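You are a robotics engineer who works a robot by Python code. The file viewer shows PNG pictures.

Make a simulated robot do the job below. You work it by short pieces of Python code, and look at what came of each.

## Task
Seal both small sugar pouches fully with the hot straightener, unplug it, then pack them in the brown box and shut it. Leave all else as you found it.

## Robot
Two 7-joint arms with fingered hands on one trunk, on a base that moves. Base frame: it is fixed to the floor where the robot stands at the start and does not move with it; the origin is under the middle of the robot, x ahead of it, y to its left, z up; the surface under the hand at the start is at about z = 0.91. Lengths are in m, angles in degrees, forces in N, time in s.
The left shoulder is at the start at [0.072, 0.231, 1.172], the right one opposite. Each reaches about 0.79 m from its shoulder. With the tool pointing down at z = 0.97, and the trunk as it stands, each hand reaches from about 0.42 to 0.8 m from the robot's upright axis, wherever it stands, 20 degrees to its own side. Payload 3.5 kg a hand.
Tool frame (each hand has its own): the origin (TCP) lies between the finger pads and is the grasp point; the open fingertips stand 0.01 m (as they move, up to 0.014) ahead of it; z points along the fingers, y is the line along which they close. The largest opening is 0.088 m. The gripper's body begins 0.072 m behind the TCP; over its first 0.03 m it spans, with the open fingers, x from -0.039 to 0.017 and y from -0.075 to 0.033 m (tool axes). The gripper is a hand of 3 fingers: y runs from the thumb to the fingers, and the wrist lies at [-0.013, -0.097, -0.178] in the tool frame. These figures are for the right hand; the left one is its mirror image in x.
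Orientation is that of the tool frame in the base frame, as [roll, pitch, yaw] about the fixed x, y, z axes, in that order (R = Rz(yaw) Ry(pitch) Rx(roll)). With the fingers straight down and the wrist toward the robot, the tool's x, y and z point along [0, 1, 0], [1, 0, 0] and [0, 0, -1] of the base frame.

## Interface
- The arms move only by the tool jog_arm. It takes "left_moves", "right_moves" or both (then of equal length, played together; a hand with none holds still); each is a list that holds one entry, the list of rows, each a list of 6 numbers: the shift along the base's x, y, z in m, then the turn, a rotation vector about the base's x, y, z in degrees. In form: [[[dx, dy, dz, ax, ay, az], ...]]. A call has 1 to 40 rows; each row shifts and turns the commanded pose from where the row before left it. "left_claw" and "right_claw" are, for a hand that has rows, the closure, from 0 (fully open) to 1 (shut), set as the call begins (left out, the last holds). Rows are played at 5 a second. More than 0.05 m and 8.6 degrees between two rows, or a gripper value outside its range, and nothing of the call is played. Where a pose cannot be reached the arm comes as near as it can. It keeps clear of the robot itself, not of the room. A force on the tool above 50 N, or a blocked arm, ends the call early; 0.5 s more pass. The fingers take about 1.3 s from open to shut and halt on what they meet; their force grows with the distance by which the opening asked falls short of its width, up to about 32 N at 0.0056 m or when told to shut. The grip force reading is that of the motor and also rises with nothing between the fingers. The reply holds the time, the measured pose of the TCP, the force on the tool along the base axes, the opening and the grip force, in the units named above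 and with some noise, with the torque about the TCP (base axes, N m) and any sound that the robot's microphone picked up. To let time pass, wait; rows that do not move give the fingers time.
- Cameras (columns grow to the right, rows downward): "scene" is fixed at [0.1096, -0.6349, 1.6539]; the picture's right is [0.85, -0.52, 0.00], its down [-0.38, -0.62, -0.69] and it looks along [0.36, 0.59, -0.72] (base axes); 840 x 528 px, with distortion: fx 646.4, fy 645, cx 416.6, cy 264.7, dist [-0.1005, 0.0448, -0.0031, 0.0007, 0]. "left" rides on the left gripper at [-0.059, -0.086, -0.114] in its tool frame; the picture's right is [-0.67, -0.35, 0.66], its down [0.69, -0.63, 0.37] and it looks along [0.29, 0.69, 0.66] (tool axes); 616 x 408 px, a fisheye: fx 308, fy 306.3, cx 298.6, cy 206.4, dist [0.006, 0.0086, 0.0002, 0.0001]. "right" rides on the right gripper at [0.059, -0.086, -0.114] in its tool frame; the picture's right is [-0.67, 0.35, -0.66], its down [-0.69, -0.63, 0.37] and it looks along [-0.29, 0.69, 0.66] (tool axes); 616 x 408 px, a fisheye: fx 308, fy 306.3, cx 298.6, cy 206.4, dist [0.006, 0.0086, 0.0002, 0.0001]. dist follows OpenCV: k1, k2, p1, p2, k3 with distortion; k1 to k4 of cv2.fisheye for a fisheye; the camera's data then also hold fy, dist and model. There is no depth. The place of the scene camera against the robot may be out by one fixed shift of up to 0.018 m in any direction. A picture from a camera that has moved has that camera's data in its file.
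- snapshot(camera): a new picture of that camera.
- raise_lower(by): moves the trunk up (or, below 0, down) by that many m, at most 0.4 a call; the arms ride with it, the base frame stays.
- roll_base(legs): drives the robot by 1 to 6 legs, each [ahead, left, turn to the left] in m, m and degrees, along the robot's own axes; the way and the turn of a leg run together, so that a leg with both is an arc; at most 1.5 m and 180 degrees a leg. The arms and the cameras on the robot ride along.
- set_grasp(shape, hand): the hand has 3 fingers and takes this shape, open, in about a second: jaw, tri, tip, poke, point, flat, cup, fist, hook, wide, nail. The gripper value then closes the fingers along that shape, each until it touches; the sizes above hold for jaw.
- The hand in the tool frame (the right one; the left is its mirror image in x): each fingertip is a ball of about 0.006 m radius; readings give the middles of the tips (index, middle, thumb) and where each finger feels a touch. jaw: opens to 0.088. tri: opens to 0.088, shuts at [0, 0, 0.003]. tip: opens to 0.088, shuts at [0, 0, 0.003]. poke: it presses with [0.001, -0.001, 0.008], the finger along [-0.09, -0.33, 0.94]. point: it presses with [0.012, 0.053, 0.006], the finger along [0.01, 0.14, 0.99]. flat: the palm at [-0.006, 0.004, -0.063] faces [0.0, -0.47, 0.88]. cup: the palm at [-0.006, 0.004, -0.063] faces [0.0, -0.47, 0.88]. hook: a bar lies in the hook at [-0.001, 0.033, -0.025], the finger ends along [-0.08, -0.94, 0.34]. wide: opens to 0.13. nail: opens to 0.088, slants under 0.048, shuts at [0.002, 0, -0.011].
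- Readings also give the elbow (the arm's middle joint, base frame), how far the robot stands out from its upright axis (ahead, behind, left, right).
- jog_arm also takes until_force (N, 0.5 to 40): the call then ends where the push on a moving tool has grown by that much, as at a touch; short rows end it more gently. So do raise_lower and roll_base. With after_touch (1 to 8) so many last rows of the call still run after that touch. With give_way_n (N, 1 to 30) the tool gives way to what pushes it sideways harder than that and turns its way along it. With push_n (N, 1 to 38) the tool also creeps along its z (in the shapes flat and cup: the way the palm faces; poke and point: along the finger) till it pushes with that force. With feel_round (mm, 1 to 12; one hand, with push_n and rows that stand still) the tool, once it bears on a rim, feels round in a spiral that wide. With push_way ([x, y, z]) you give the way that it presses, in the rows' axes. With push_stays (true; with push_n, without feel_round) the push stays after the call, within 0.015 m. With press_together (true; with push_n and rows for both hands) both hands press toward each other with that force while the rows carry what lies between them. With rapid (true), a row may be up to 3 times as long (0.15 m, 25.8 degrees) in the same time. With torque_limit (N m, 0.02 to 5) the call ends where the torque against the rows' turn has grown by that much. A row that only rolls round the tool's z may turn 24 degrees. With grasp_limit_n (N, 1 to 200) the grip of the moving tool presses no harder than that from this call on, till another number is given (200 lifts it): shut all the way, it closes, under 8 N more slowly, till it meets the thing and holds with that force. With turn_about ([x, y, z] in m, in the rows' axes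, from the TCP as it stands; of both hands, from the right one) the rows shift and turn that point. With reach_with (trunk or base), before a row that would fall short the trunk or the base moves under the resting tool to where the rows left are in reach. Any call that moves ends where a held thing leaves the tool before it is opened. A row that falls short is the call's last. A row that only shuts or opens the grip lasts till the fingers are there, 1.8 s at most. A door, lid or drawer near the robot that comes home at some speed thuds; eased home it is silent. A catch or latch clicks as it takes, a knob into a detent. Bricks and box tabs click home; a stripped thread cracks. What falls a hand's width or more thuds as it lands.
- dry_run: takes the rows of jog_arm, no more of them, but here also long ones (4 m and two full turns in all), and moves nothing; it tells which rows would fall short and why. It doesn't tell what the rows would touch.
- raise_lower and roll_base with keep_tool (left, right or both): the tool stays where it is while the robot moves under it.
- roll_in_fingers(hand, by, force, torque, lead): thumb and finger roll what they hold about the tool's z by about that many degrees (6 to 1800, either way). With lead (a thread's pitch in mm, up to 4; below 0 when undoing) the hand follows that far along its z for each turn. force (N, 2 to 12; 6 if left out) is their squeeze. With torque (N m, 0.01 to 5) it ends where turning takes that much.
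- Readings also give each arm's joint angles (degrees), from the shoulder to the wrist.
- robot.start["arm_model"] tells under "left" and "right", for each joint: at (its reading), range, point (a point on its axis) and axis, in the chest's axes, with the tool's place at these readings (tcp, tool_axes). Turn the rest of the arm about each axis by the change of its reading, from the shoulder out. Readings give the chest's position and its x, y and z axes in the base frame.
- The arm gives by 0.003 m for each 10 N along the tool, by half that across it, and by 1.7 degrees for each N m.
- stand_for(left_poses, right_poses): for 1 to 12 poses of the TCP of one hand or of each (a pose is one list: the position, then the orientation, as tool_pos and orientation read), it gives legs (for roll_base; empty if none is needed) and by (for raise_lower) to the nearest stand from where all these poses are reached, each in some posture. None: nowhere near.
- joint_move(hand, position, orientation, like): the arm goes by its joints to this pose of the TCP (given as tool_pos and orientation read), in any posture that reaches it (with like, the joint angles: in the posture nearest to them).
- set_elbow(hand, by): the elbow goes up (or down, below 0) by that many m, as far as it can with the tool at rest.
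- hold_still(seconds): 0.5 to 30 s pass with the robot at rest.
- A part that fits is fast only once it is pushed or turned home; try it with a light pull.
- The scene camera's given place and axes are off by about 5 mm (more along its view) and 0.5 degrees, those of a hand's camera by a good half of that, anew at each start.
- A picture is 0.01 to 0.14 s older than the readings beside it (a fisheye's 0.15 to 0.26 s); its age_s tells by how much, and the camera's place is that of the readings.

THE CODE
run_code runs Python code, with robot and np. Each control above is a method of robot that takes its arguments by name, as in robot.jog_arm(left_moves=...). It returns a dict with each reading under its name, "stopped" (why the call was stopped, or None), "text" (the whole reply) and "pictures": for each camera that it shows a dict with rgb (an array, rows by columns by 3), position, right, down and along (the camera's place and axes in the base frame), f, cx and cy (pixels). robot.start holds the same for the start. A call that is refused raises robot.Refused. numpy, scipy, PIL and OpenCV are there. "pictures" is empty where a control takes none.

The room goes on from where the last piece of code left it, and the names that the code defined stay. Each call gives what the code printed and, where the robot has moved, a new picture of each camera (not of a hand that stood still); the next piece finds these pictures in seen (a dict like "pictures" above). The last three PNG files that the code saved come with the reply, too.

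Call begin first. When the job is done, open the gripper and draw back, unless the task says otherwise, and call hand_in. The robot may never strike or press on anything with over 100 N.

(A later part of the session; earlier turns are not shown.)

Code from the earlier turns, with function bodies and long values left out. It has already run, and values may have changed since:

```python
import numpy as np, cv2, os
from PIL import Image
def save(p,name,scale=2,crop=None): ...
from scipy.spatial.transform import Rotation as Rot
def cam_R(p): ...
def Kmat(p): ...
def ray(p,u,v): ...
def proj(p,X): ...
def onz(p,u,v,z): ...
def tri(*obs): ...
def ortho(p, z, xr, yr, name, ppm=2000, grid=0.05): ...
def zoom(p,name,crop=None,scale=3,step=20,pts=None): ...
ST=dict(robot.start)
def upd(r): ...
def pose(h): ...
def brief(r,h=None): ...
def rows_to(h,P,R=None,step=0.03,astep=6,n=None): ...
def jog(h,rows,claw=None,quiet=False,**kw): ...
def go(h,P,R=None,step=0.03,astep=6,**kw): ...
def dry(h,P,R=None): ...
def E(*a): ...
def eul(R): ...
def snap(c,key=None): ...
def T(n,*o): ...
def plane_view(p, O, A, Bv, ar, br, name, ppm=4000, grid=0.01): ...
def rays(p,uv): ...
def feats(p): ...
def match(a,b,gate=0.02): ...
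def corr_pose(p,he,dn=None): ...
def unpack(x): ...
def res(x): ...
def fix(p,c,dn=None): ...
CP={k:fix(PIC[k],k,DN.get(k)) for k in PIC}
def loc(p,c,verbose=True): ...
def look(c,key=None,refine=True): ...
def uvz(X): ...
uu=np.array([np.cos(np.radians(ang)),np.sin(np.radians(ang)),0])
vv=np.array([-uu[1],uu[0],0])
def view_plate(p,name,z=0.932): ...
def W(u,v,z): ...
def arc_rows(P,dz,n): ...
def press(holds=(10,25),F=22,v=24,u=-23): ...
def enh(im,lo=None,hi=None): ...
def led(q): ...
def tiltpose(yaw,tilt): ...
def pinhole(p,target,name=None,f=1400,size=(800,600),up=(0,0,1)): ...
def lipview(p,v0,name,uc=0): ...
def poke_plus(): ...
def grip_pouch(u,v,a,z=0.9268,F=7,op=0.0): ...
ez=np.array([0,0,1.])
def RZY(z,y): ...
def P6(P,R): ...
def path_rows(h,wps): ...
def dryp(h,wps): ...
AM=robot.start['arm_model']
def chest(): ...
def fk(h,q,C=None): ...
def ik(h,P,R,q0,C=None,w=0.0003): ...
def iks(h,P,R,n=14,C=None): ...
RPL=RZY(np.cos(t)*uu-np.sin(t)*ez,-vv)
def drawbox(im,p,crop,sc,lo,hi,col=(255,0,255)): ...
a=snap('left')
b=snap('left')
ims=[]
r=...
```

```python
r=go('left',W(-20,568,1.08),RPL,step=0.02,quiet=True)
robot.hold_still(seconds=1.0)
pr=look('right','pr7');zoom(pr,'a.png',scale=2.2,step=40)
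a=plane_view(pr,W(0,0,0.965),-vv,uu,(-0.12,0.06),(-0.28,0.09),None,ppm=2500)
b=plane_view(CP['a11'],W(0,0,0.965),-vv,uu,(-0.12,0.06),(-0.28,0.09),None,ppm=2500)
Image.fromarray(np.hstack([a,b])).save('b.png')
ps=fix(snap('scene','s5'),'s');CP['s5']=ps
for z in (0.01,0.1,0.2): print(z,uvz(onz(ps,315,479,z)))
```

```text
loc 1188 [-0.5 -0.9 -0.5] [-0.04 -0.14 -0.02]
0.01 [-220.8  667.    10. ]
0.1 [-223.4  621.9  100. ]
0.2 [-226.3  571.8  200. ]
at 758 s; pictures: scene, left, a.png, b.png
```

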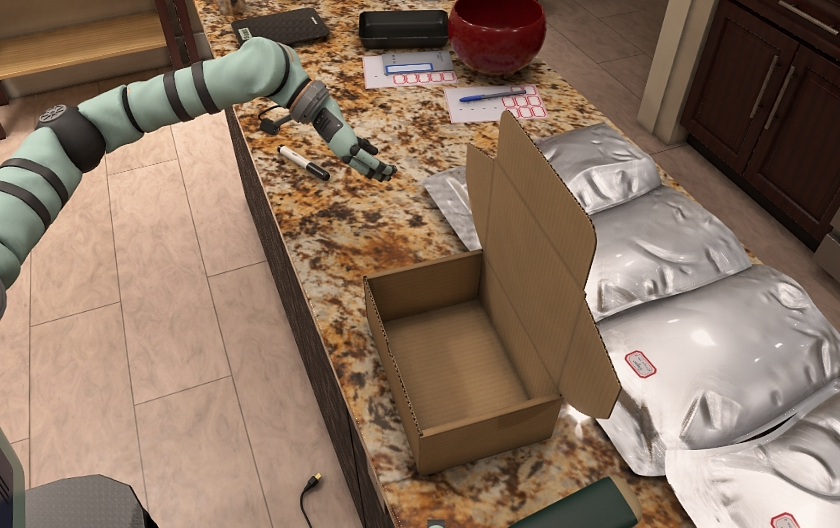

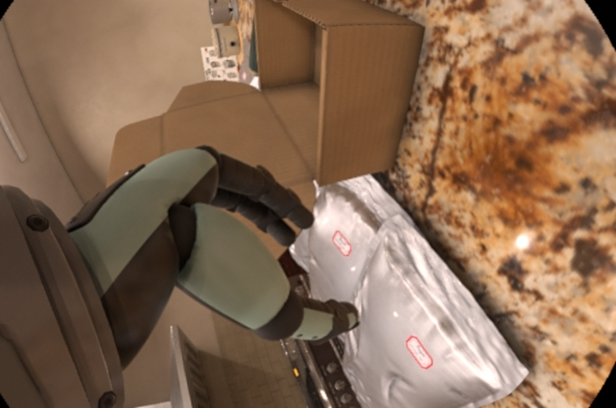

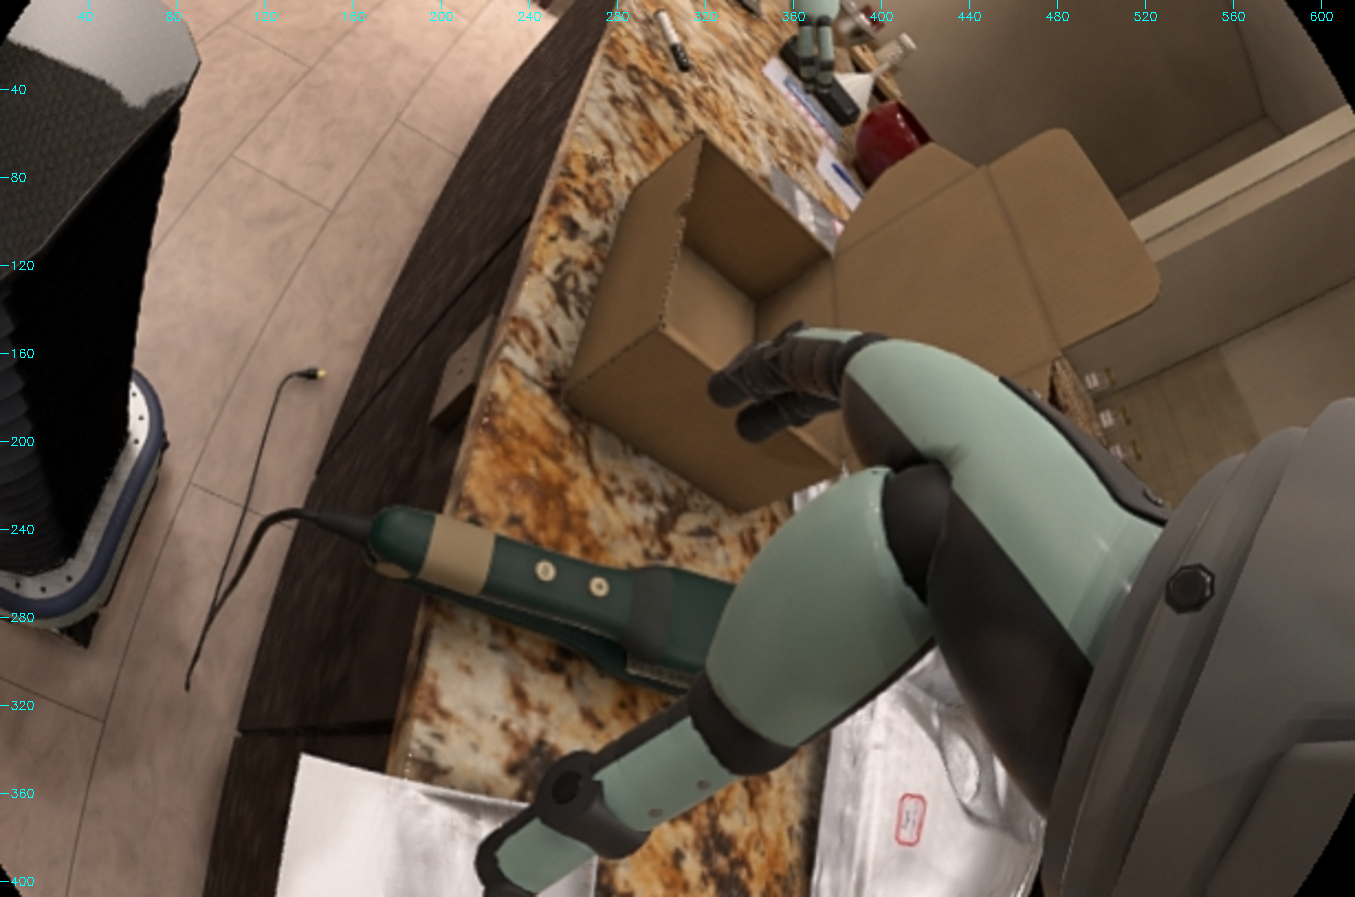

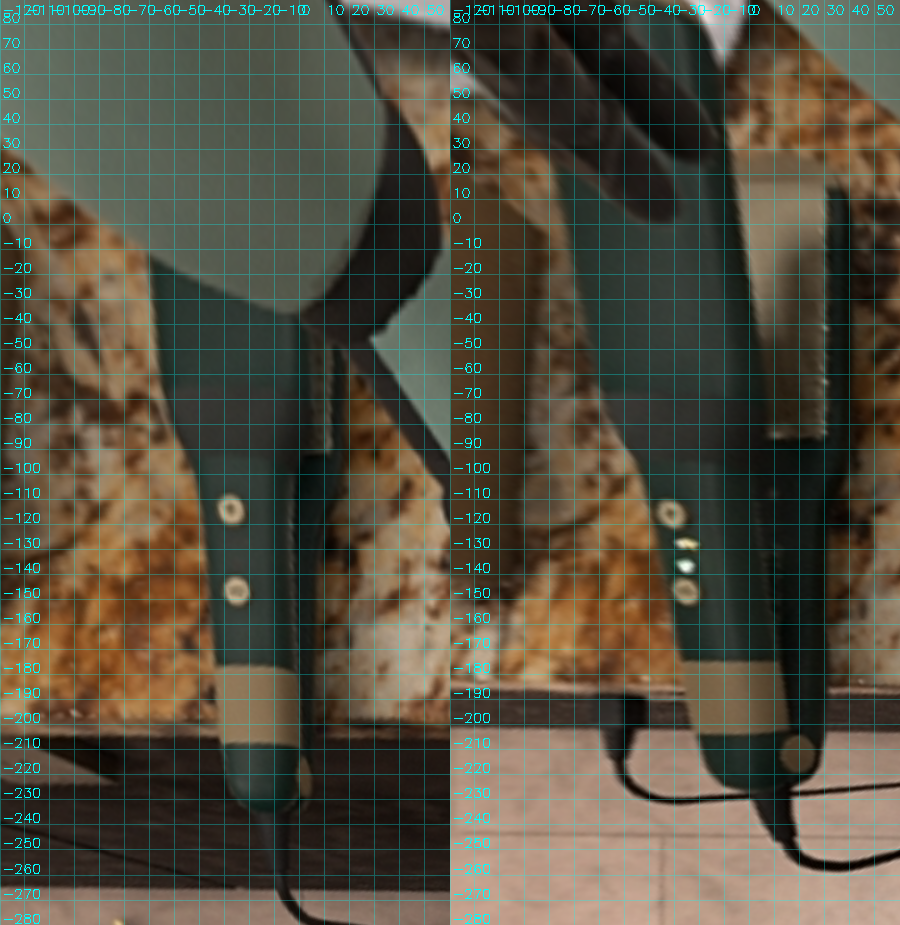

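```python
pl=look('left','bl1')
zoom(CP['s5'],'a.png',crop=(340,90,640,490),scale=3.5,step=20)
zoom(CP['pl1'],'b.png',crop=(250,0,540,270),scale=5,step=20)
zoom(CP['pr5'],'c.png',crop=(290,70,600,270),scale=5,step=20)
```

```text
loc 434 [-0.2  2.5 -0.1] [ 0.11 -0.05  0.05]
at 758 s; pictures: a.png, b.png, c.png
```

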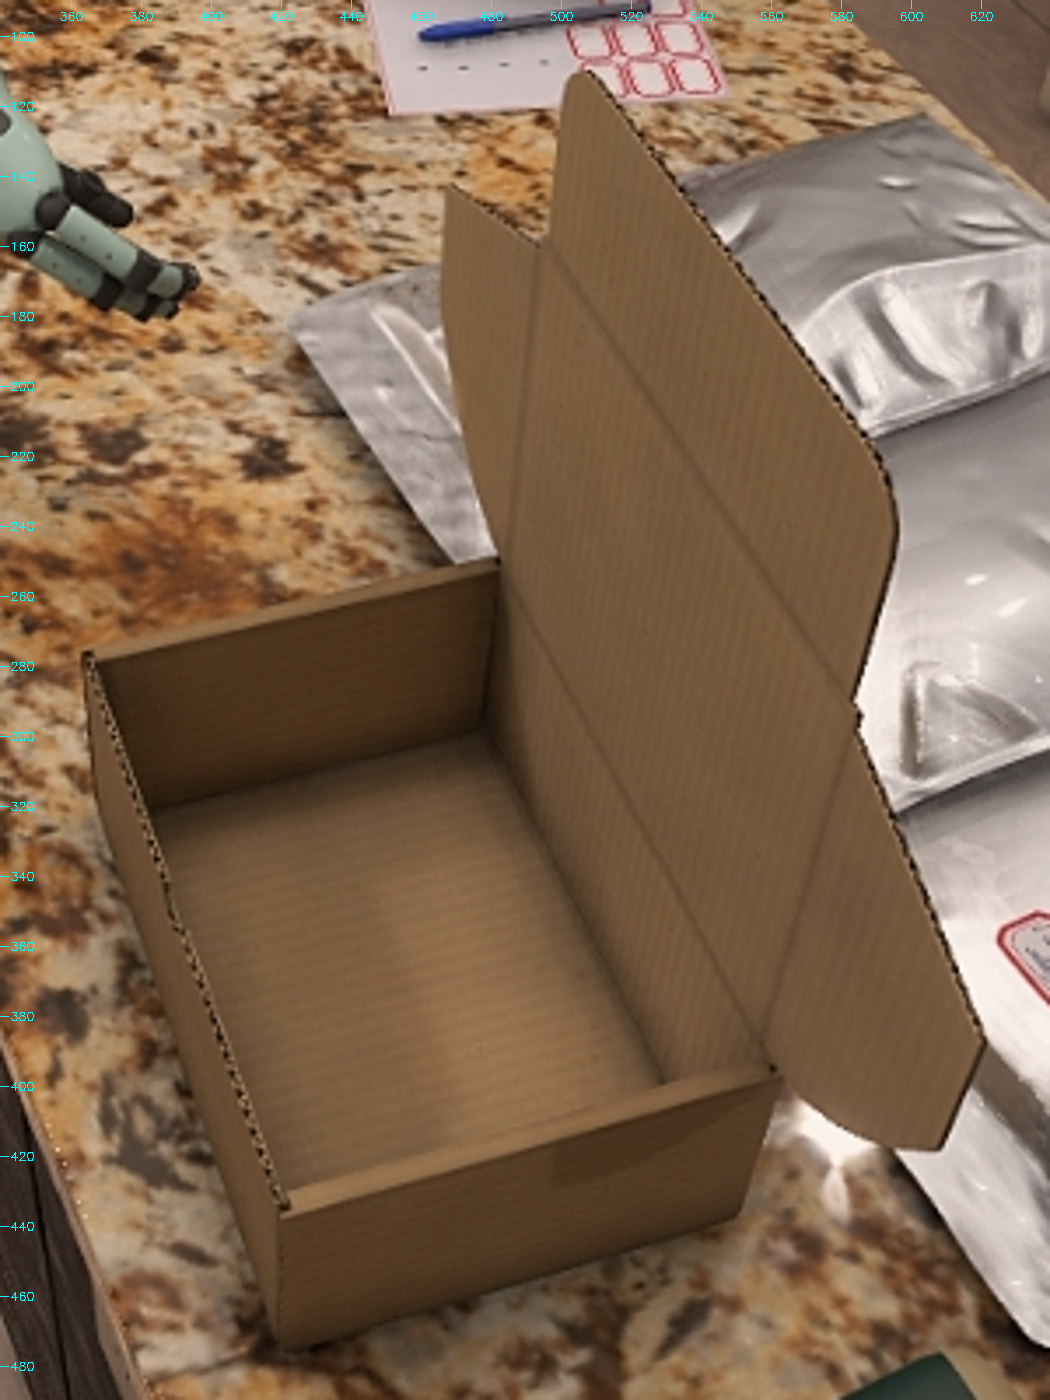

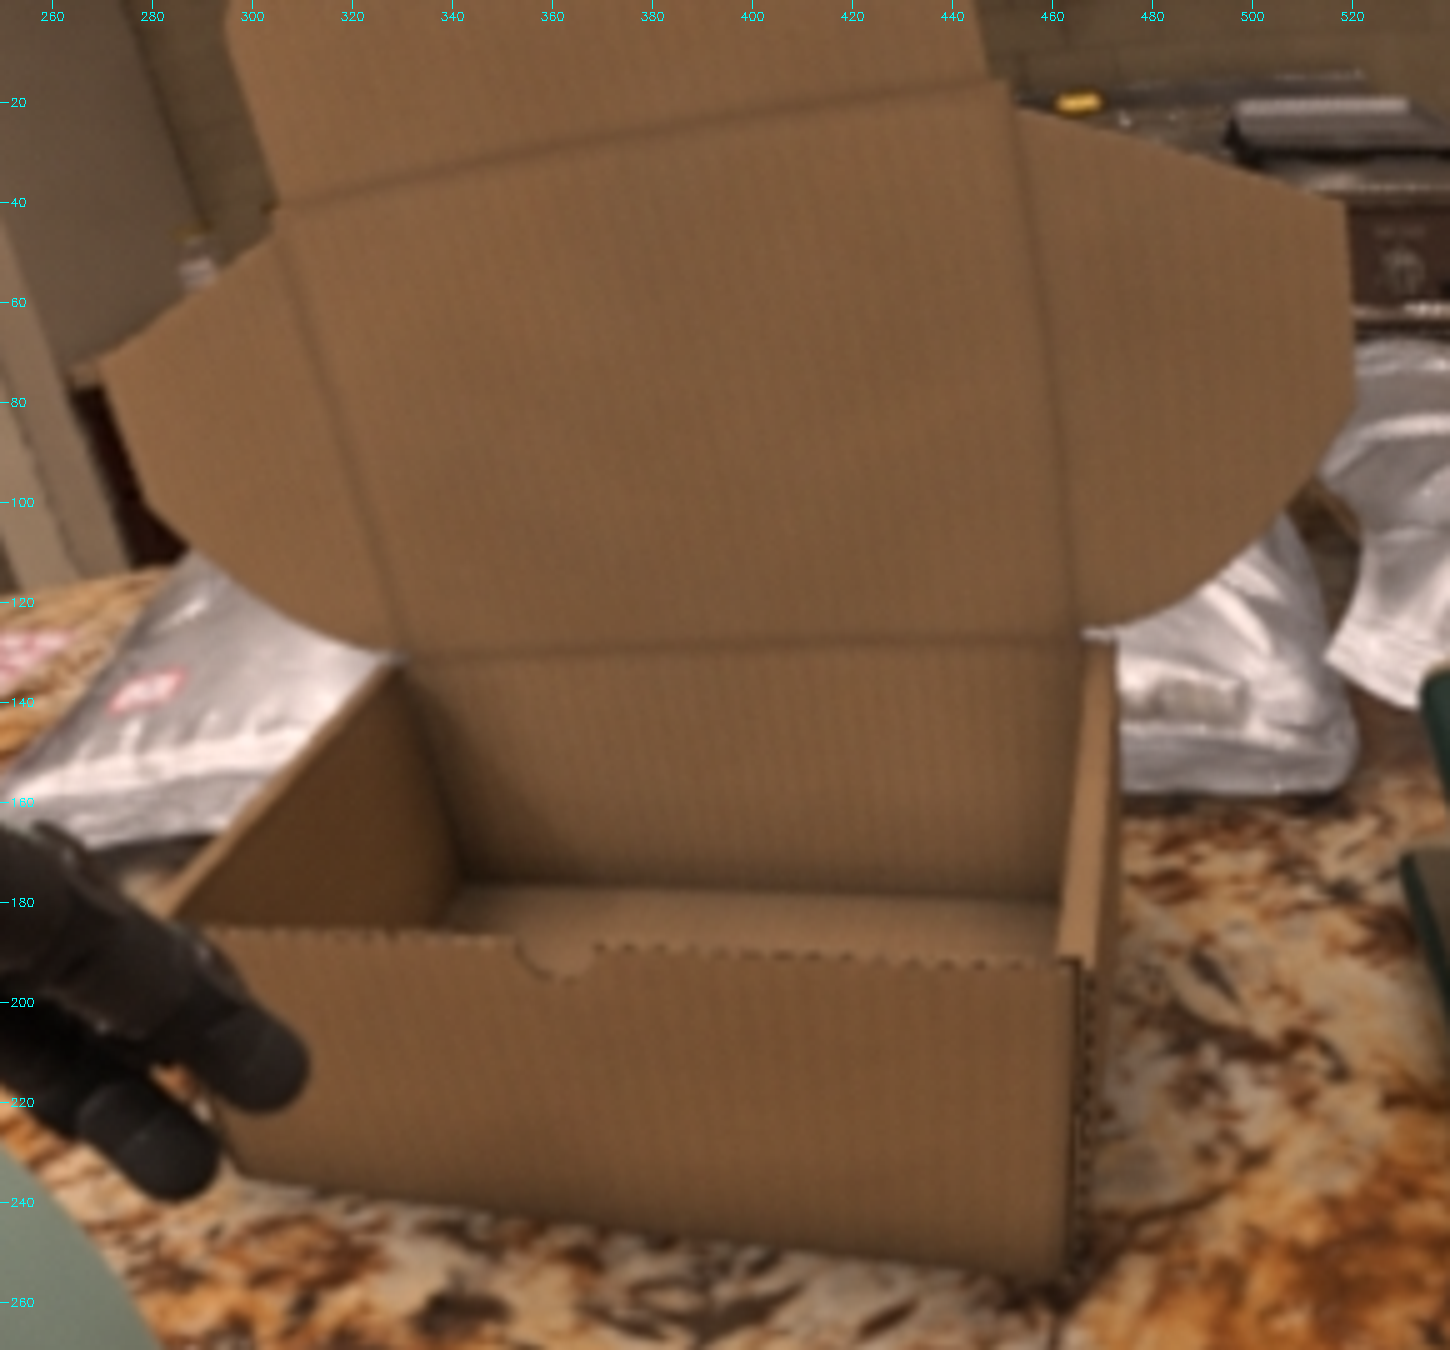

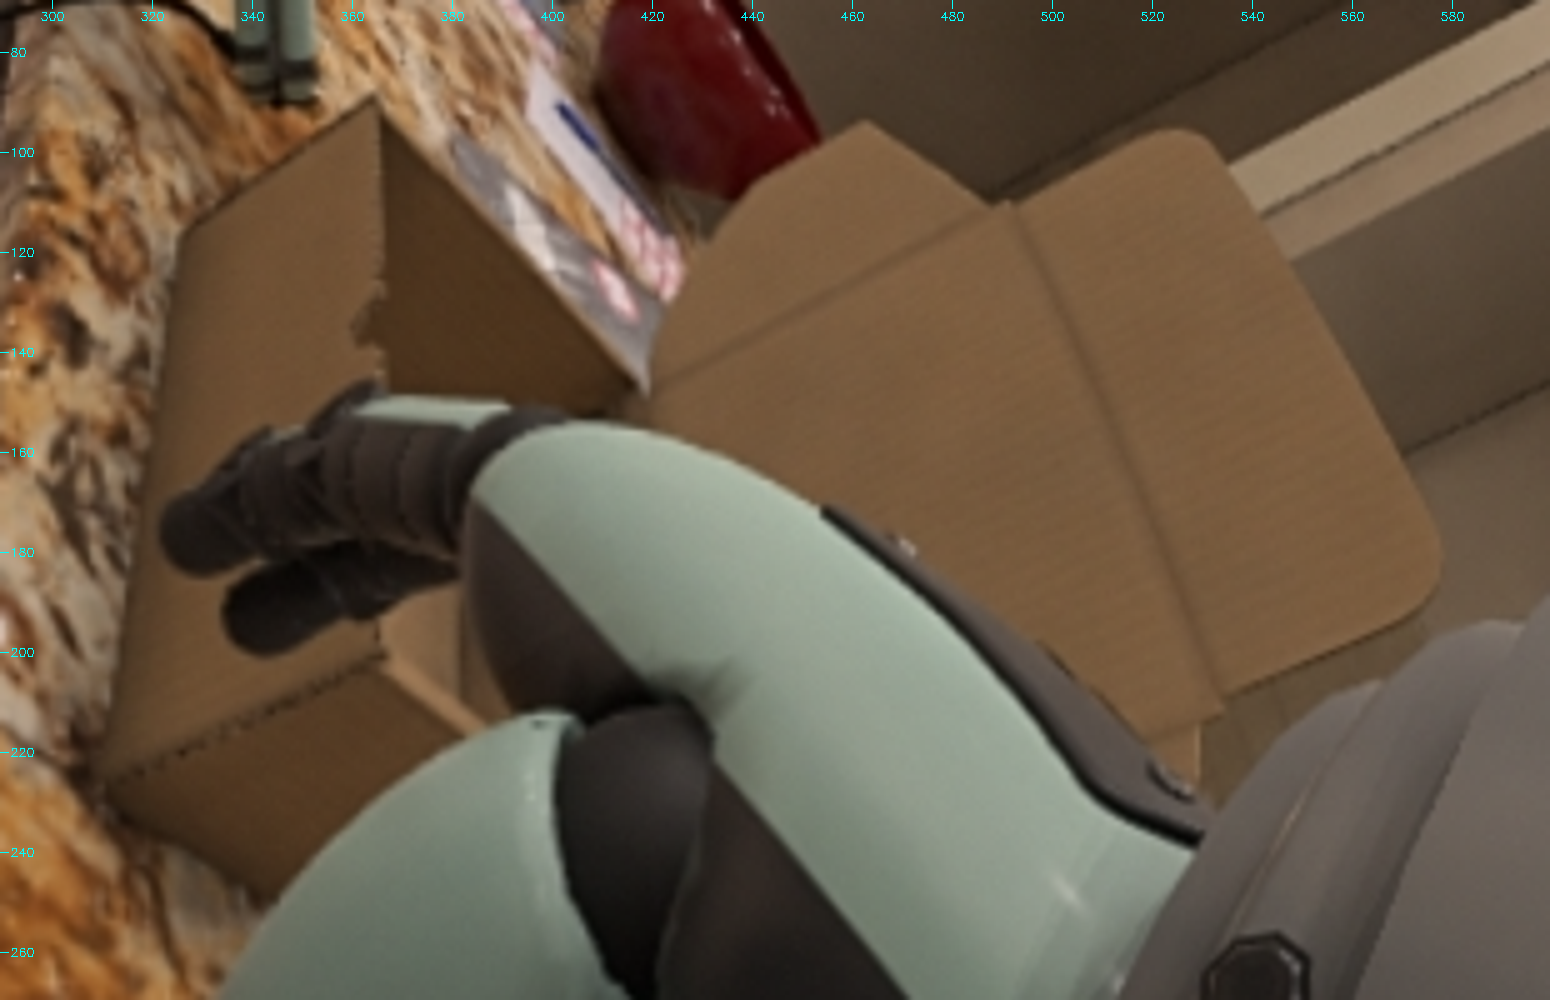

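```python
def px(crop,sc,x,y): return (crop[0]+x/sc-.5,crop[1]+y/sc-.5)
S=lambda x,y:(CP['s5'],*px((340,90),3.5,x,y))
L=lambda x,y:(CP['pl1'],*px((250,0),5,x,y))
Q=lambda x,y:(CP['pr5'],*px((290,70),5,x,y))
pts={'FR_top':[S(281,1213),L(1090,965),Q(380,667)],
'FL_top':[S(86,653),Q(373,96)],
'FR_bot':[S(283,1352),L(1078,1282),Q(100,790)],
'FL_bot':[L(240,1176),Q(180,238)],
'BR_top':[S(781,1074),L(1117,642)],
'BL_top':[S(497,558),L(395,664),Q(640,385)],
'lid_TL':[S(546,240),L(275,208),Q(1008,202)],
'lid_TR':[S(860,712),L(1008,80),Q(1224,712)],
'lflap_tip':[S(450,187),L(100,366),Q(866,120)],
'rflap_tip':[S(984,1042),L(1344,203)],
'rflap_2':[S(942,1148),L(1355,402)],
'floor_BL':[S(482,730),L(462,885)],
'hingeR':[S(762,1042),L(1077,637)]}
BX={}
for k,v in pts.items():
    X,e=tri(*v);BX[k]=X;print(k,uvz(X),e)
```

```text
FR_top [-126.3  169.2 1010.9] [[0.6, 0.5], [0.0, 0.2], [0.2, -0.8]]
FL_top [-100.7  426.1 1009.5] [[-0.5, -0.2], [0.1, 0.4]]
FR_bot [-126.8  169.2  913. ] [[-0.6, 0.1], [-0.4, -0.6], [-0.2, 0.6]]
FL_bot [-98.9 427.8 910.2] [[-0.0, 0.2], [0.2, -0.0]]
BR_top [  47.8  151.9 1009.1] [[0.0, 0.4], [-0.3, -0.2]]
BL_top [  71.3  406.4 1010.1] [[0.8, 1.4], [-0.8, -0.3], [0.1, -0.3]]
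lid_TL [  69.5  395.8 1180.7] [[-0.7, -0.6], [0.3, 0.2], [0.2, 0.3]]
lid_TR [  48.   164.  1180.9] [[-0.1, -0.0], [-0.1, -0.2], [-0.1, 0.2]]
lflap_tip [  78.6  485.8 1141.7] [[-0.8, -0.5], [0.1, -0.1], [-0.0, 0.5]]
rflap_tip [  39.5   75.5 1141.5] [[-0.0, -0.2], [0.1, 0.1]]
rflap_2 [  41.    75.7 1084.5] [[-0.0, -0.0], [0.0, 0.0]]
floor_BL [ 67.8 401.5 913.5] [[-0.1, -0.2], [0.1, 0.1]]
hingeR [  47.6  164.5 1011.3] [[0.0, 0.3], [-0.2, -0.1]]
at 758 s; pictures: none, as the robot has not moved
```

```python
an=np.radians(5.6)
ba=uu*np.cos(an)-vv*np.sin(an);bb=vv*np.cos(an)+uu*np.sin(an);BO=W(-27,288.4,0)
def B(a,b,z): return BO+ba*a/1000+bb*b/1000+ez*z
def abz(X): d=np.array(X)-BO;return np.round([d@ba*1000,d@bb*1000,d[2]*1000],1)
for k in BX: print(k,abz(BX[k]))
r=go('left',W(-300,560,1.15),E(180,0,50),step=0.025,astep=6,claw=0.5)
def Rlay(phi):
    f=np.radians(phi);return RZY(-np.cos(f)*ez-np.sin(f)*bb,np.cos(f)*bb-np.sin(f)*ez)
def Rraise(th):
    f=np.radians(th);return RZY(np.cos(f)*uu-np.sin(f)*ez,np.cos(f)*ez+np.sin(f)*uu)
print(eul(Rlay(0)),eul(Rraise(0)),eul(Rraise(90)))
pick=[P6(W(-270,-137,0.932),Rraise(0)),P6(W(-199,-137,0.932),Rraise(0)),P6(W(-160,-137,1.03),Rraise(45)),P6(W(-100,-137,1.18),Rraise(90))]
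lay=[P6(B(5,-20,1.18),Rlay(0)),P6(B(5,-10,1.03),Rlay(35)),P6(B(5,25,0.985),Rlay(60)),P6(B(5,35,1.0),Rlay(75))]
for nm,ps_ in [('pick',pick),('lay',lay),('all',pick+lay)]: print(nm,robot.stand_for(right_poses=ps_)['text'])
```

```text
FR_top [ -87.2 -128.4 1010.9]
FL_top [ -86.8  129.9 1009.5]
FR_bot [ -87.7 -128.4  913. ]
FL_bot [-85.2 131.7 910.2]
BR_top [  87.8 -128.6 1009.1]
BL_top [  86.3  127.  1010.1]
lid_TL [  85.5  116.3 1180.7]
lid_TR [  86.8 -116.5 1180.9]
lflap_tip [  85.8  206.7 1141.7]
rflap_tip [  87.  -205.4 1141.5]
rflap_2 [  88.4 -205.1 1084.5]
floor_BL [ 83.3 121.8 913.5]
hingeR [  86.3 -116.  1011.3]
t 761.4 stopped: None
  left [0.1716, 0.0837, 1.1494] [-179.7, -0.1, 49.8] F [0.3, -0.3, -0.7] T [0.02, 0.0, -0.02] gap 0.0436 grip 0.1 q [67.5, 137.1, -48.6, 124.0, 157.7, -64.7, -5.3] elb [-0.172, 0.2397, 1.3144]
   | left joints allow a turn about the tool's z of: [20.0, -130.0]
[180.0, 0.0, 166.50000000000003] [90.0, 1.2722218725854067e-14, 82.10000000000001] [-179.99999999999997, 0.0, 82.10000000000001]
pick legs: []
by: 0.0
lay legs: [[0.225, 0.225, 0.0]]
by: 0.0
all legs: [[0.225, 0.225, 0.0]]
by: 0.0
at 761 s; pictures: scene, left
```

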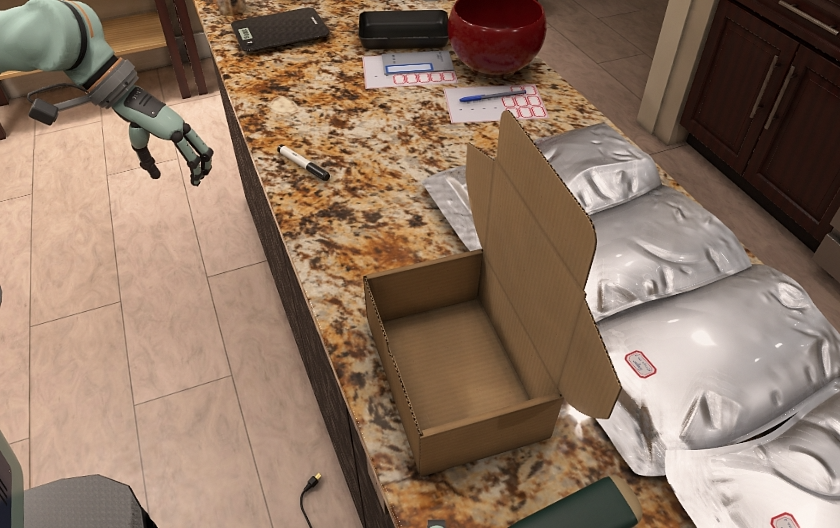

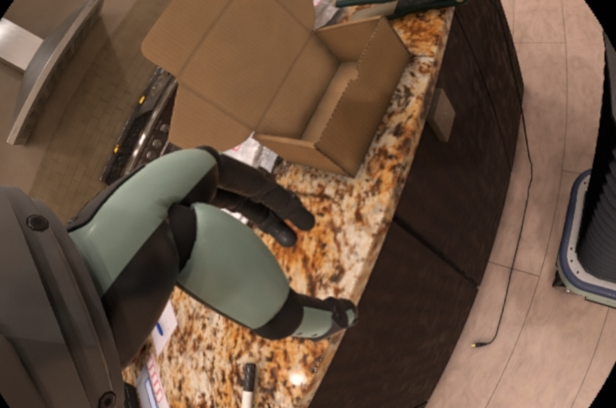

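```python
def chest_at(u,v,hd=-7.9,dz=0):
    P=W(u,v,0);Rz=E(0,0,hd).as_matrix()
    return P+Rz@np.array([0.0155,0,1.149+dz]),Rz@E(0,8.1,0).as_matrix()
c,Rc=chest();print(uvz(c),uvz(np.r_[ST['robot x, y, heading'][:2],0]),Rot.from_matrix(Rc).as_euler('xyz',degrees=True))
def seq(h,wps,C,q0,verbose=True):
    rg=np.array(AM[h]['range']);q=np.array(q0,float);out=[]
    for P,R in wps:
        q,e=ik(h,P,R,q,C,w=0.0002);pts=fk(h,q,C)[2];out.append((q,e))
        if verbose: print(np.round(q),'err %.3f'%e,'elbow',np.round(uvz(pts[3])),'wrist',np.round(uvz(pts[5])))
    return out
def RlayL(phi):
    f=np.radians(phi);return RZY(-np.cos(f)*ez+np.sin(f)*bb,-np.cos(f)*bb-np.sin(f)*ez)
print(eul(RlayL(0)))
layL=[(W(-150,100,1.18),E(180,0,40)),(B(5,20,1.18),RlayL(0)),(B(5,10,1.03),RlayL(35)),(B(5,-25,0.985),RlayL(60)),(B(5,-35,1.0),RlayL(75))]
for u,v in [(-620,-30),(-590,-30),(-620,-100),(-620,50)]:
    print(u,v);seq('left',layL,chest_at(u,v),[82.9,48.9,-53.8,85.3,108.6,-77.9,19.3])
```

```text
[-629.6  190.3 1148.5] [-648.7  188.9    0. ] [-0.0115  8.1122 -8.5169]
[180.0, 0.0, -13.5]
-620 -30
[100.  71. -54. 110. 125. -90.  51.] err 0.000 elbow [-340.  410. 1252.] wrist [-213.  174. 1358.]
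[ 107.   47.  -36.   11.  160. -160.  -23.] err 0.171 elbow [-276.  302. 1264.] wrist [ -20.  398. 1355.]
[  81.   47.  -36.   57.  125. -144.  -18.] err 0.000 elbow [-274.  340. 1139.] wrist [ -10.  274. 1231.]
[  80.   39.  -50.   65.  111. -147.   -5.] err 0.000 elbow [-263.  306. 1112.] wrist [ -22.  157. 1158.]
[  85.   36.  -63.   64.  114. -154.    5.] err 0.000 elbow [-254.  282. 1127.] wrist [ -27.  106. 1140.]
-590 -30
[101.  74. -53. 116. 127. -90.  55.] err 0.000 elbow [-323.  420. 1258.] wrist [-213.  174. 1358.]
[  97.   51.  -26.   30.  160. -160.  -11.] err 0.243 elbow [-251.  340. 1228.] wrist [  -1.  400. 1355.]
[  74.   48.  -27.   69.  136. -158.   -1.] err 0.000 elbow [-258.  359. 1112.] wrist [ -10.  274. 1231.]
[  75.   42.  -46.   77.  123. -160.   11.] err 0.000 elbow [-244.  328. 1097.] wrist [ -22.  157. 1158.]
[  85.   42.  -66.   76.  126. -160.   18.] err 0.000 elbow [-231.  308. 1135.] wrist [ -27.  106. 1140.]
-620 -100
[ 93.  81. -49. 109. 131. -90.  40.] err 0.000 elbow [-381.  377. 1242.] wrist [-213.  174. 1358.]
[ 105.   53.  -38.   11.  160. -160.  -29.] err 0.368 elbow [-288.  263. 1262.] wrist [ -45.  386. 1353.]
[  82.   52.  -40.   50.  124. -138.  -33.] err 0.000 elbow [-286.  294. 1153.] wrist [ -10.  274. 1231.]
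[  78.   48.  -51.   66.  107. -138.  -17.] err 0.000 elbow [-280.  278. 1120.] wrist [ -22.  157. 1158.]
[  81.   45.  -61.   68.  107. -146.   -7.] err 0.000 elbow [-270.  259. 1127.] wrist [ -27.  106. 1140.]
-620 50
[107.  59. -59. 106. 120. -90.  61.] err 0.000 elbow [-301.  432. 1267.] wrist [-213.  174. 1358.]
[ 108.   40.  -36.   12.  158. -155.  -19.] err 0.012 elbow [-265.  348. 1263.] wrist [   0.  403. 1358.]
[  84.   40.  -41.   59.  126. -141.  -10.] err 0.000 elbow [-260.  386. 1141.] wrist [ -10.  274. 1231.]
[  85.   30.  -55.   59.  114. -146.    1.] err 0.000 elbow [-248.  331. 1123.] wrist [ -22.  157. 1158.]
[  91.   25.  -67.   54.  118. -154.    9.] err 0.000 elbow [-243.  295. 1137.] wrist [ -27.  106. 1140.]
at 761 s; pictures: none, as the robot has not moved
```

```python
def base_uv(): 
    x,y,h=ST['robot x, y, heading'];return np.r_[uvz(np.array([x,y,0]))[:2],h]
def base_to(u,v,hd=-7.9,**kw):
    x,y,h=ST['robot x, y, heading'];T=W(u,v,0);d=E(0,0,-h).apply(T-np.array([x,y,0]))
    r=robot.roll_base(legs=[[float(d[0]),float(d[1]),float(hd-h)]],**kw);upd(r);print('base',base_uv(),r['stopped'],[l for l in r['text'].split('\n') if 'heard' in l]);return r
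base_to(-811,189)
r=go('right',W(-480,-190,1.12),E(180,0,125),step=0.025,astep=6,claw=0.5)
base_to(-811,-218)
C=chest()
pickL=[(W(-330,-60,1.12),E(180,0,70)),(W(-300,-137,1.0),Rraise(45)),(W(-290,-137,0.932),Rraise(0)),(W(-199,-137,0.932),Rraise(0)),(W(-170,-137,1.03),Rraise(45)),(W(-130,-137,1.12),Rraise(90)),(W(-200,-137,1.16),E(180,0,30)),(W(-200,-137,1.16),RlayL(35))]
seq('left',pickL,C,[82.9,48.9,-53.8,85.3,108.6,-77.9,19.3]);
dryp('left',pickL);
```

```text
base [-804.2  189.3   -7.9] None []
t 765.7 stopped: None
  right [-0.1083, -0.6344, 1.1173] [179.9, -0.2, 124.8] F [-0.8, -0.9, -0.4] T [-0.02, 0.04, 0.03] gap 0.0649 grip 0.0 q [5.0, 76.0, 46.9, 122.2, 149.9, -120.6, 34.0] elb [-0.3807, -0.76, 1.0921]
   | right joints allow a turn about the tool's z of: [110.0, -20.0]
base [-808.  -211.3   -7.7] None []
[ 98.  72. -62. 119. 108. -95.  89.] err 0.000 elbow [-537.  231. 1246.] wrist [-422.  -27. 1298.]
[  73.   46.  -78.  129.   30. -120.  136.] err 0.000 elbow [-482.  161. 1087.] wrist [-494. -124. 1057.]
[  62.   31. -100.   93.  -18. -136.  168.] err 0.000 elbow [-499.  110.  998.] wrist [-468. -124.  835.]
[  65.   26.  -94.   72.  -26. -116.  168.] err 0.000 elbow [-488.   81. 1002.] wrist [-377. -124.  835.]
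[ 90.  46. -87. 103.  28. -89. 130.] err 0.000 elbow [-459.  136. 1164.] wrist [-364. -124. 1087.]
[101.  31. -56.  55.  89. -97.  72.] err 0.000 elbow [-440.   47. 1210.] wrist [-227. -124. 1298.]
[  93.   37.  -37.   66.  113. -104.   25.] err 0.000 elbow [-446.   94. 1189.] wrist [-249.  -53. 1338.]
[ 118.   13.  -60.   11.  135. -134.  -22.] err 0.136 elbow [-467.  -71. 1268.] wrist [-208. -155. 1359.]
left hand would fall short: row 8 (row 8: the arm is stretched; short by 0.001 m and 14.0 degrees; no clear posture reaches the last pose from here; it does with the base 0.1 m ahead and 0.0 to the left; it does with the tool turned by [-6.0, -24.0, -17.0] degrees about the base axes; with reach_with the robot looks for a place from which the rows are in reach)
left fingertips at the last pose, as now bent (base frame): [[0.164, -0.638, 1.14], [0.179, -0.641, 1.14], [0.18, -0.594, 1.174]]
at 769 s; pictures: scene, right, left
```

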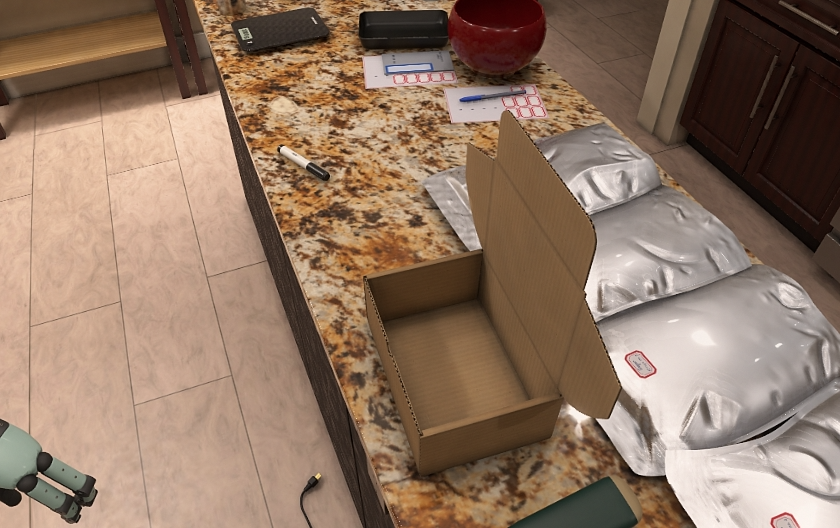

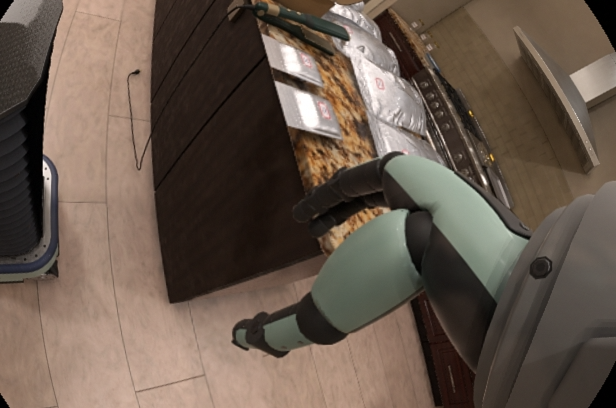

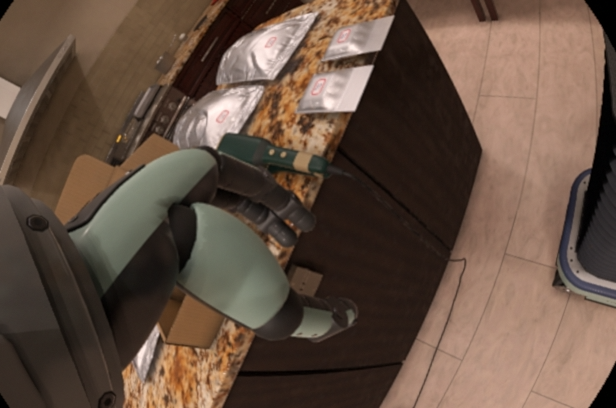

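```python
def chk(r,h='left'):
    t=[l for l in r['text'].split('\n') if 'heard' in l or 'out of reach' in l]
    print(np.round(uvz(pose(h)[0]),1),r[h+'_orientation'],'F',r[h+'_wrist_force'],'gap',r[h+'_finger_gap'],'q',np.round(r[h+'_joint angles']),r['stopped'] or '',t or '')
    return not (r['stopped'] or any('out of reach' in l for l in t))
for P,R in pickL[:3]:
    r=go('left',P,R,step=0.02,astep=5,quiet=True,claw=0.5)
    if not chk(r): break
robot.hold_still(seconds=0.5)
p=look('left','k1');zoom(p,'a.png',scale=2,step=40,pts=[W(-233,-84,0.932),W(-233,-190,0.932),W(-199,-137,0.932)])
pr=look('right','k1r')
```

```text
[-329.9  -60.4 1119.9] [-179.9, -0.1, 70.0] F [-0.9, 0.3, 0.2] gap 0.0436 q [  86.   67.  -46.  120.  109. -108.   93.]  
[-300.  -135.9  997.3] [134.8, -0.3, 81.6] F [0.3, -0.3, 0.1] gap 0.0441 q [  64.   44.  -69.  130.   23. -117.  125.]  
[-290.7 -136.9  933.2] [89.8, 0.2, 82.0] F [0.1, -0.9, 0.3] gap 0.0441 q [  55.   32.  -90.   94.  -34. -124.  157.]  
loc: no matches
loc 91 [ 0.3 -1.3  0.3] [-0.1  -0.05 -0.18]
at 778 s; pictures: scene, left, a.png
```

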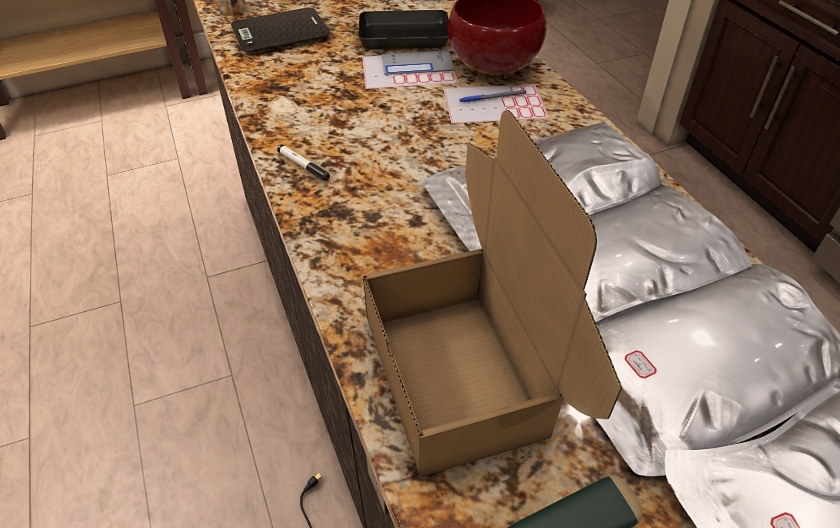

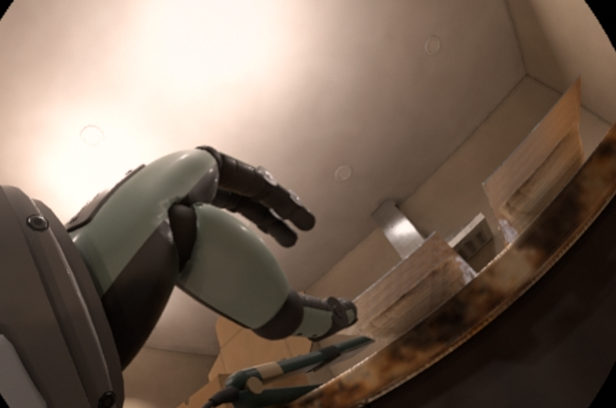

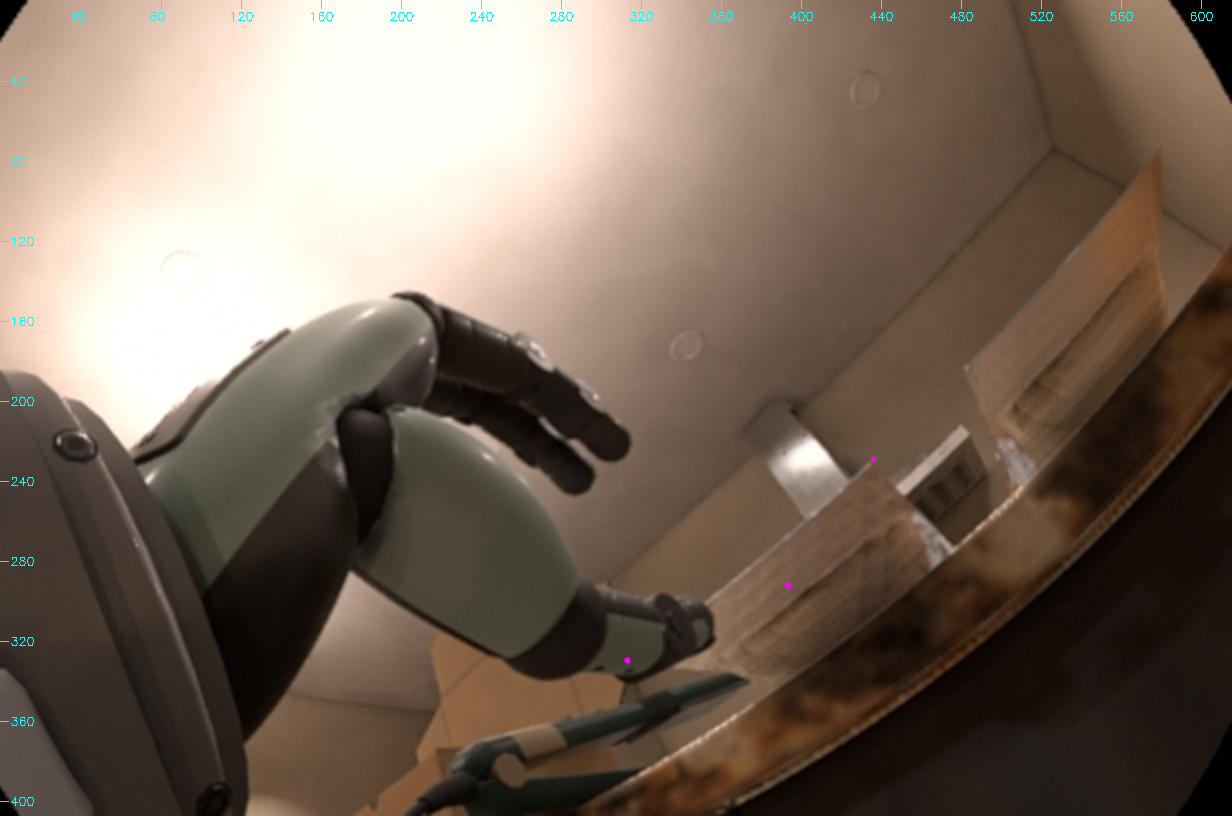

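```python
r=go('left',W(-245,-137,0.931),Rraise(0),step=0.01,quiet=True,claw=0.65);chk(r)
r=go('left',W(-201,-137,0.931),Rraise(0),step=0.005,quiet=True,until_force=3);chk(r)
robot.hold_still(seconds=0.5)
a=snap('left')
r=jog('left',[[0]*6]*6,claw=1.0,grasp_limit_n=200)
print(r['left_fingertips'])
b=snap('left');c=snap('right')
Image.fromarray(np.hstack([zoom(a,None,crop=(200,100,500,400),scale=2.2),zoom(b,None,crop=(200,100,500,400),scale=2.2)])).save('a.png')
zoom(c,'b.png',crop=(180,0,380,150),scale=5)
```

```text
[-243.8 -137.6  932. ] [90.0, 0.2, 81.9] F [0.6, -0.1, -0.1] gap 0.0295 q [  57.   30.  -88.   84.  -34. -117.  160.]  
[-201.8 -135.3  930.7] [90.0, 0.2, 82.5] F [0.2, 0.4, -0.5] gap 0.0302 q [  60.   27.  -87.   74.  -35. -111.  162.]  
t 784.3 stopped: None
  left [0.1725, -0.6184, 0.9318] [89.9, 0.2, 82.5] F [0.7, -1.6, 1.1] T [0.0, -0.05, -0.04] gap 0.0 grip 32.3 q [59.9, 26.9, -86.8, 73.8, -35.0, -111.0, 162.4] elb [-0.0936, -0.3554, 0.9872]
   | left_mean force: [0.18, 0.1, 0.67]
   | left_touch: [[-0.005, -0.0007, 0.0042], [0.0092, -0.0001, 0.0026], [-0.0001, -0.0002, 0.002]]
   | right_mean force: [-0.09, 0.1, 0.03]
   | left joints allow a turn about the tool's z of: [200.0, -30.0]
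[[-0.0048, 0.0026, 0.0041], [0.0099, 0.0031, 0.0037], [-0.0003, -0.0037, 0.0021]]
at 784 s; pictures: scene, left, a.png, b.png
```

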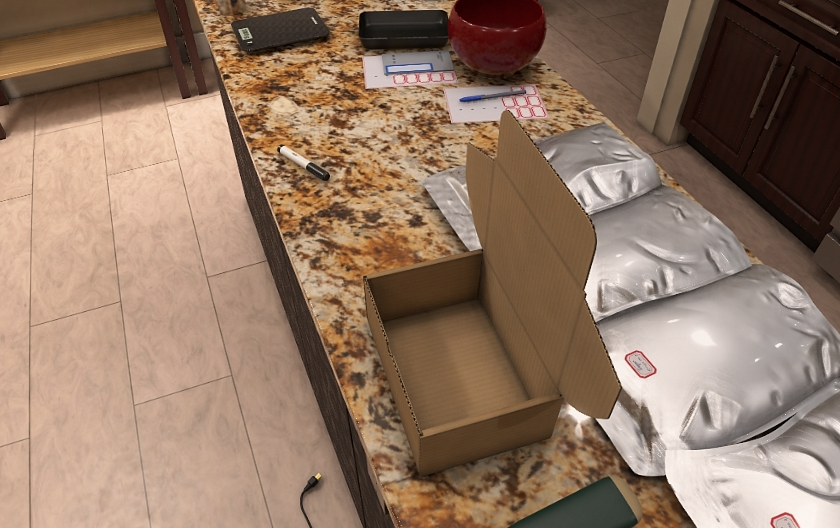

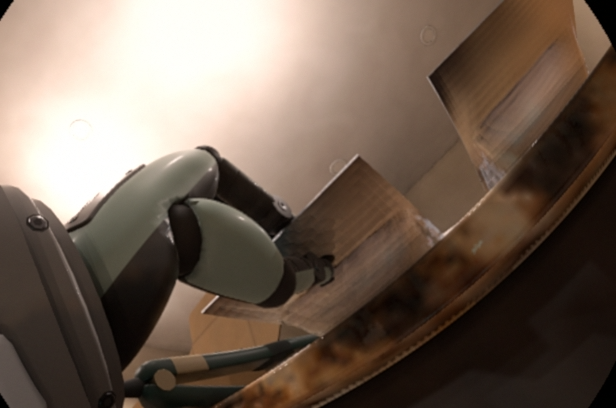

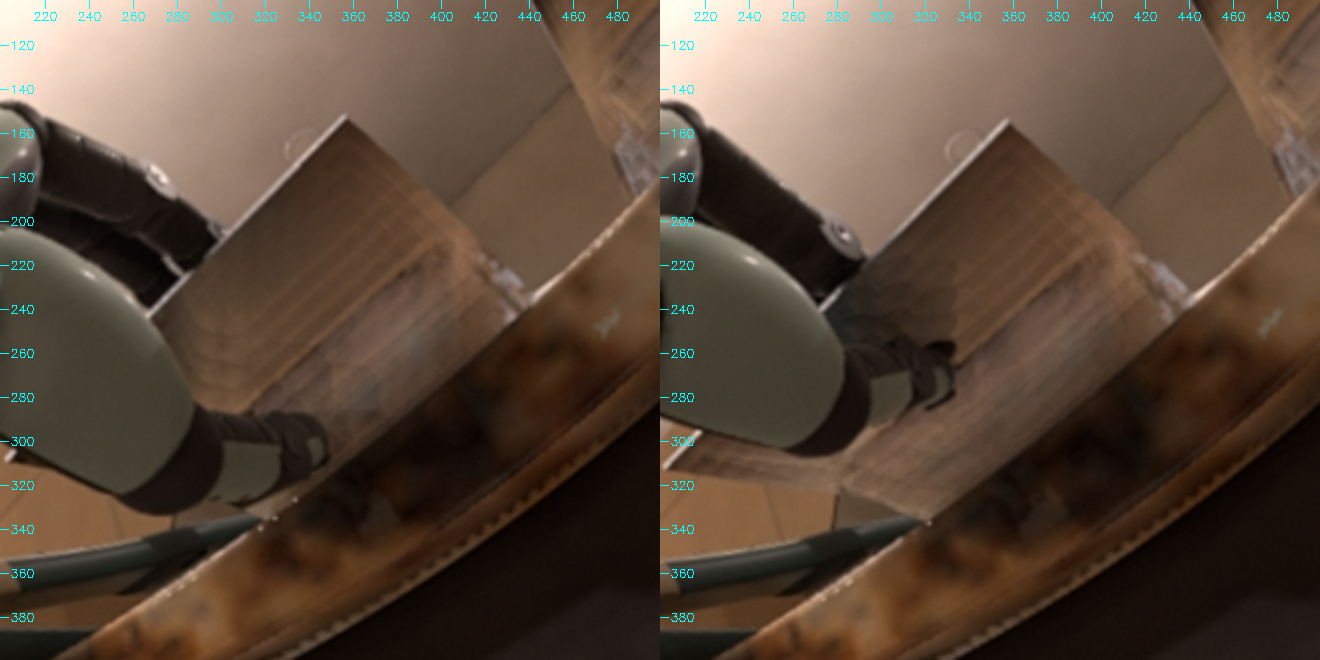

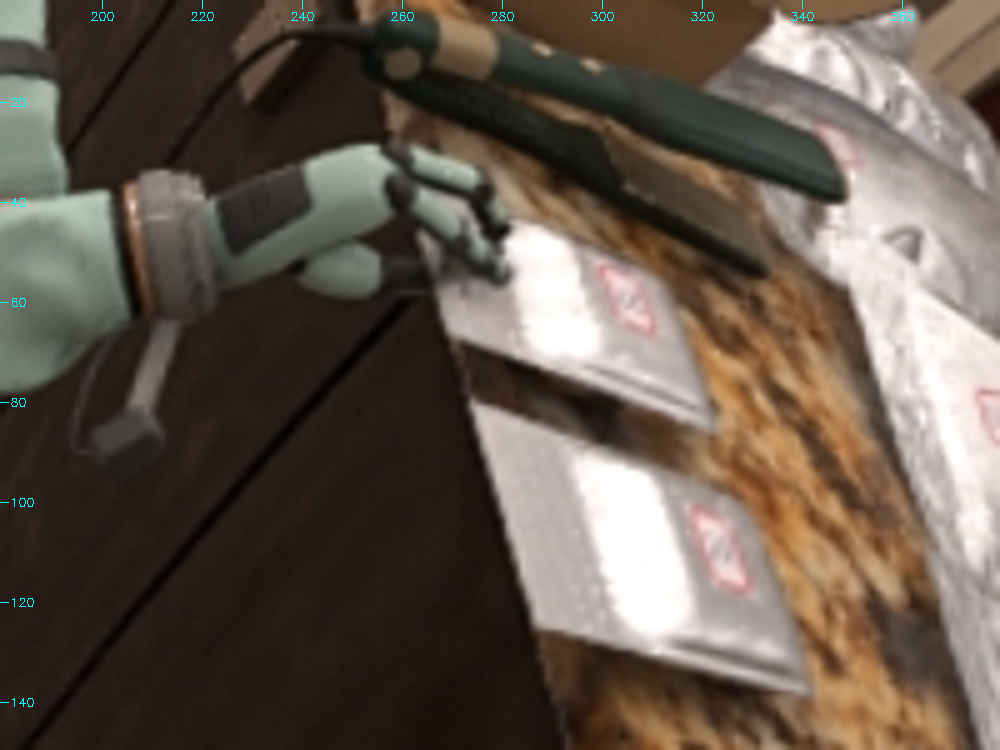

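```python
def raise_wps(v,ths): 
    return [(W(-201+71*t/90,v,0.9115+max(0.122*np.sin(np.radians(t))+0.02*np.cos(np.radians(t)),0.128*np.sin(np.radians(t)))),Rraise(t)) for t in ths]
r=jog('left',path_rows('left',raise_wps(-136,np.arange(2,31,2))),quiet=True);chk(r);print(r.get('left_touch'))
r=robot.hold_still(seconds=0.6);print(r['left_mean force'])
c=snap('right');zoom(c,'b.png',crop=(200,0,400,150),scale=5)
```

```text
[-177.4 -136.   988.8] [120.4, 0.0, 82.0] F [0.4, 1.3, -0.3] gap 0.0 q [ 73.  41. -81. 101.   0. -94. 134.]  
[[-0.0049, -0.0004, 0.0032], [0.0103, -0.0002, 0.002], [-0.0002, -0.002, 0.0017]]
[-0.17, 0.11, -0.8]
at 788 s; pictures: scene, left, b.png
```

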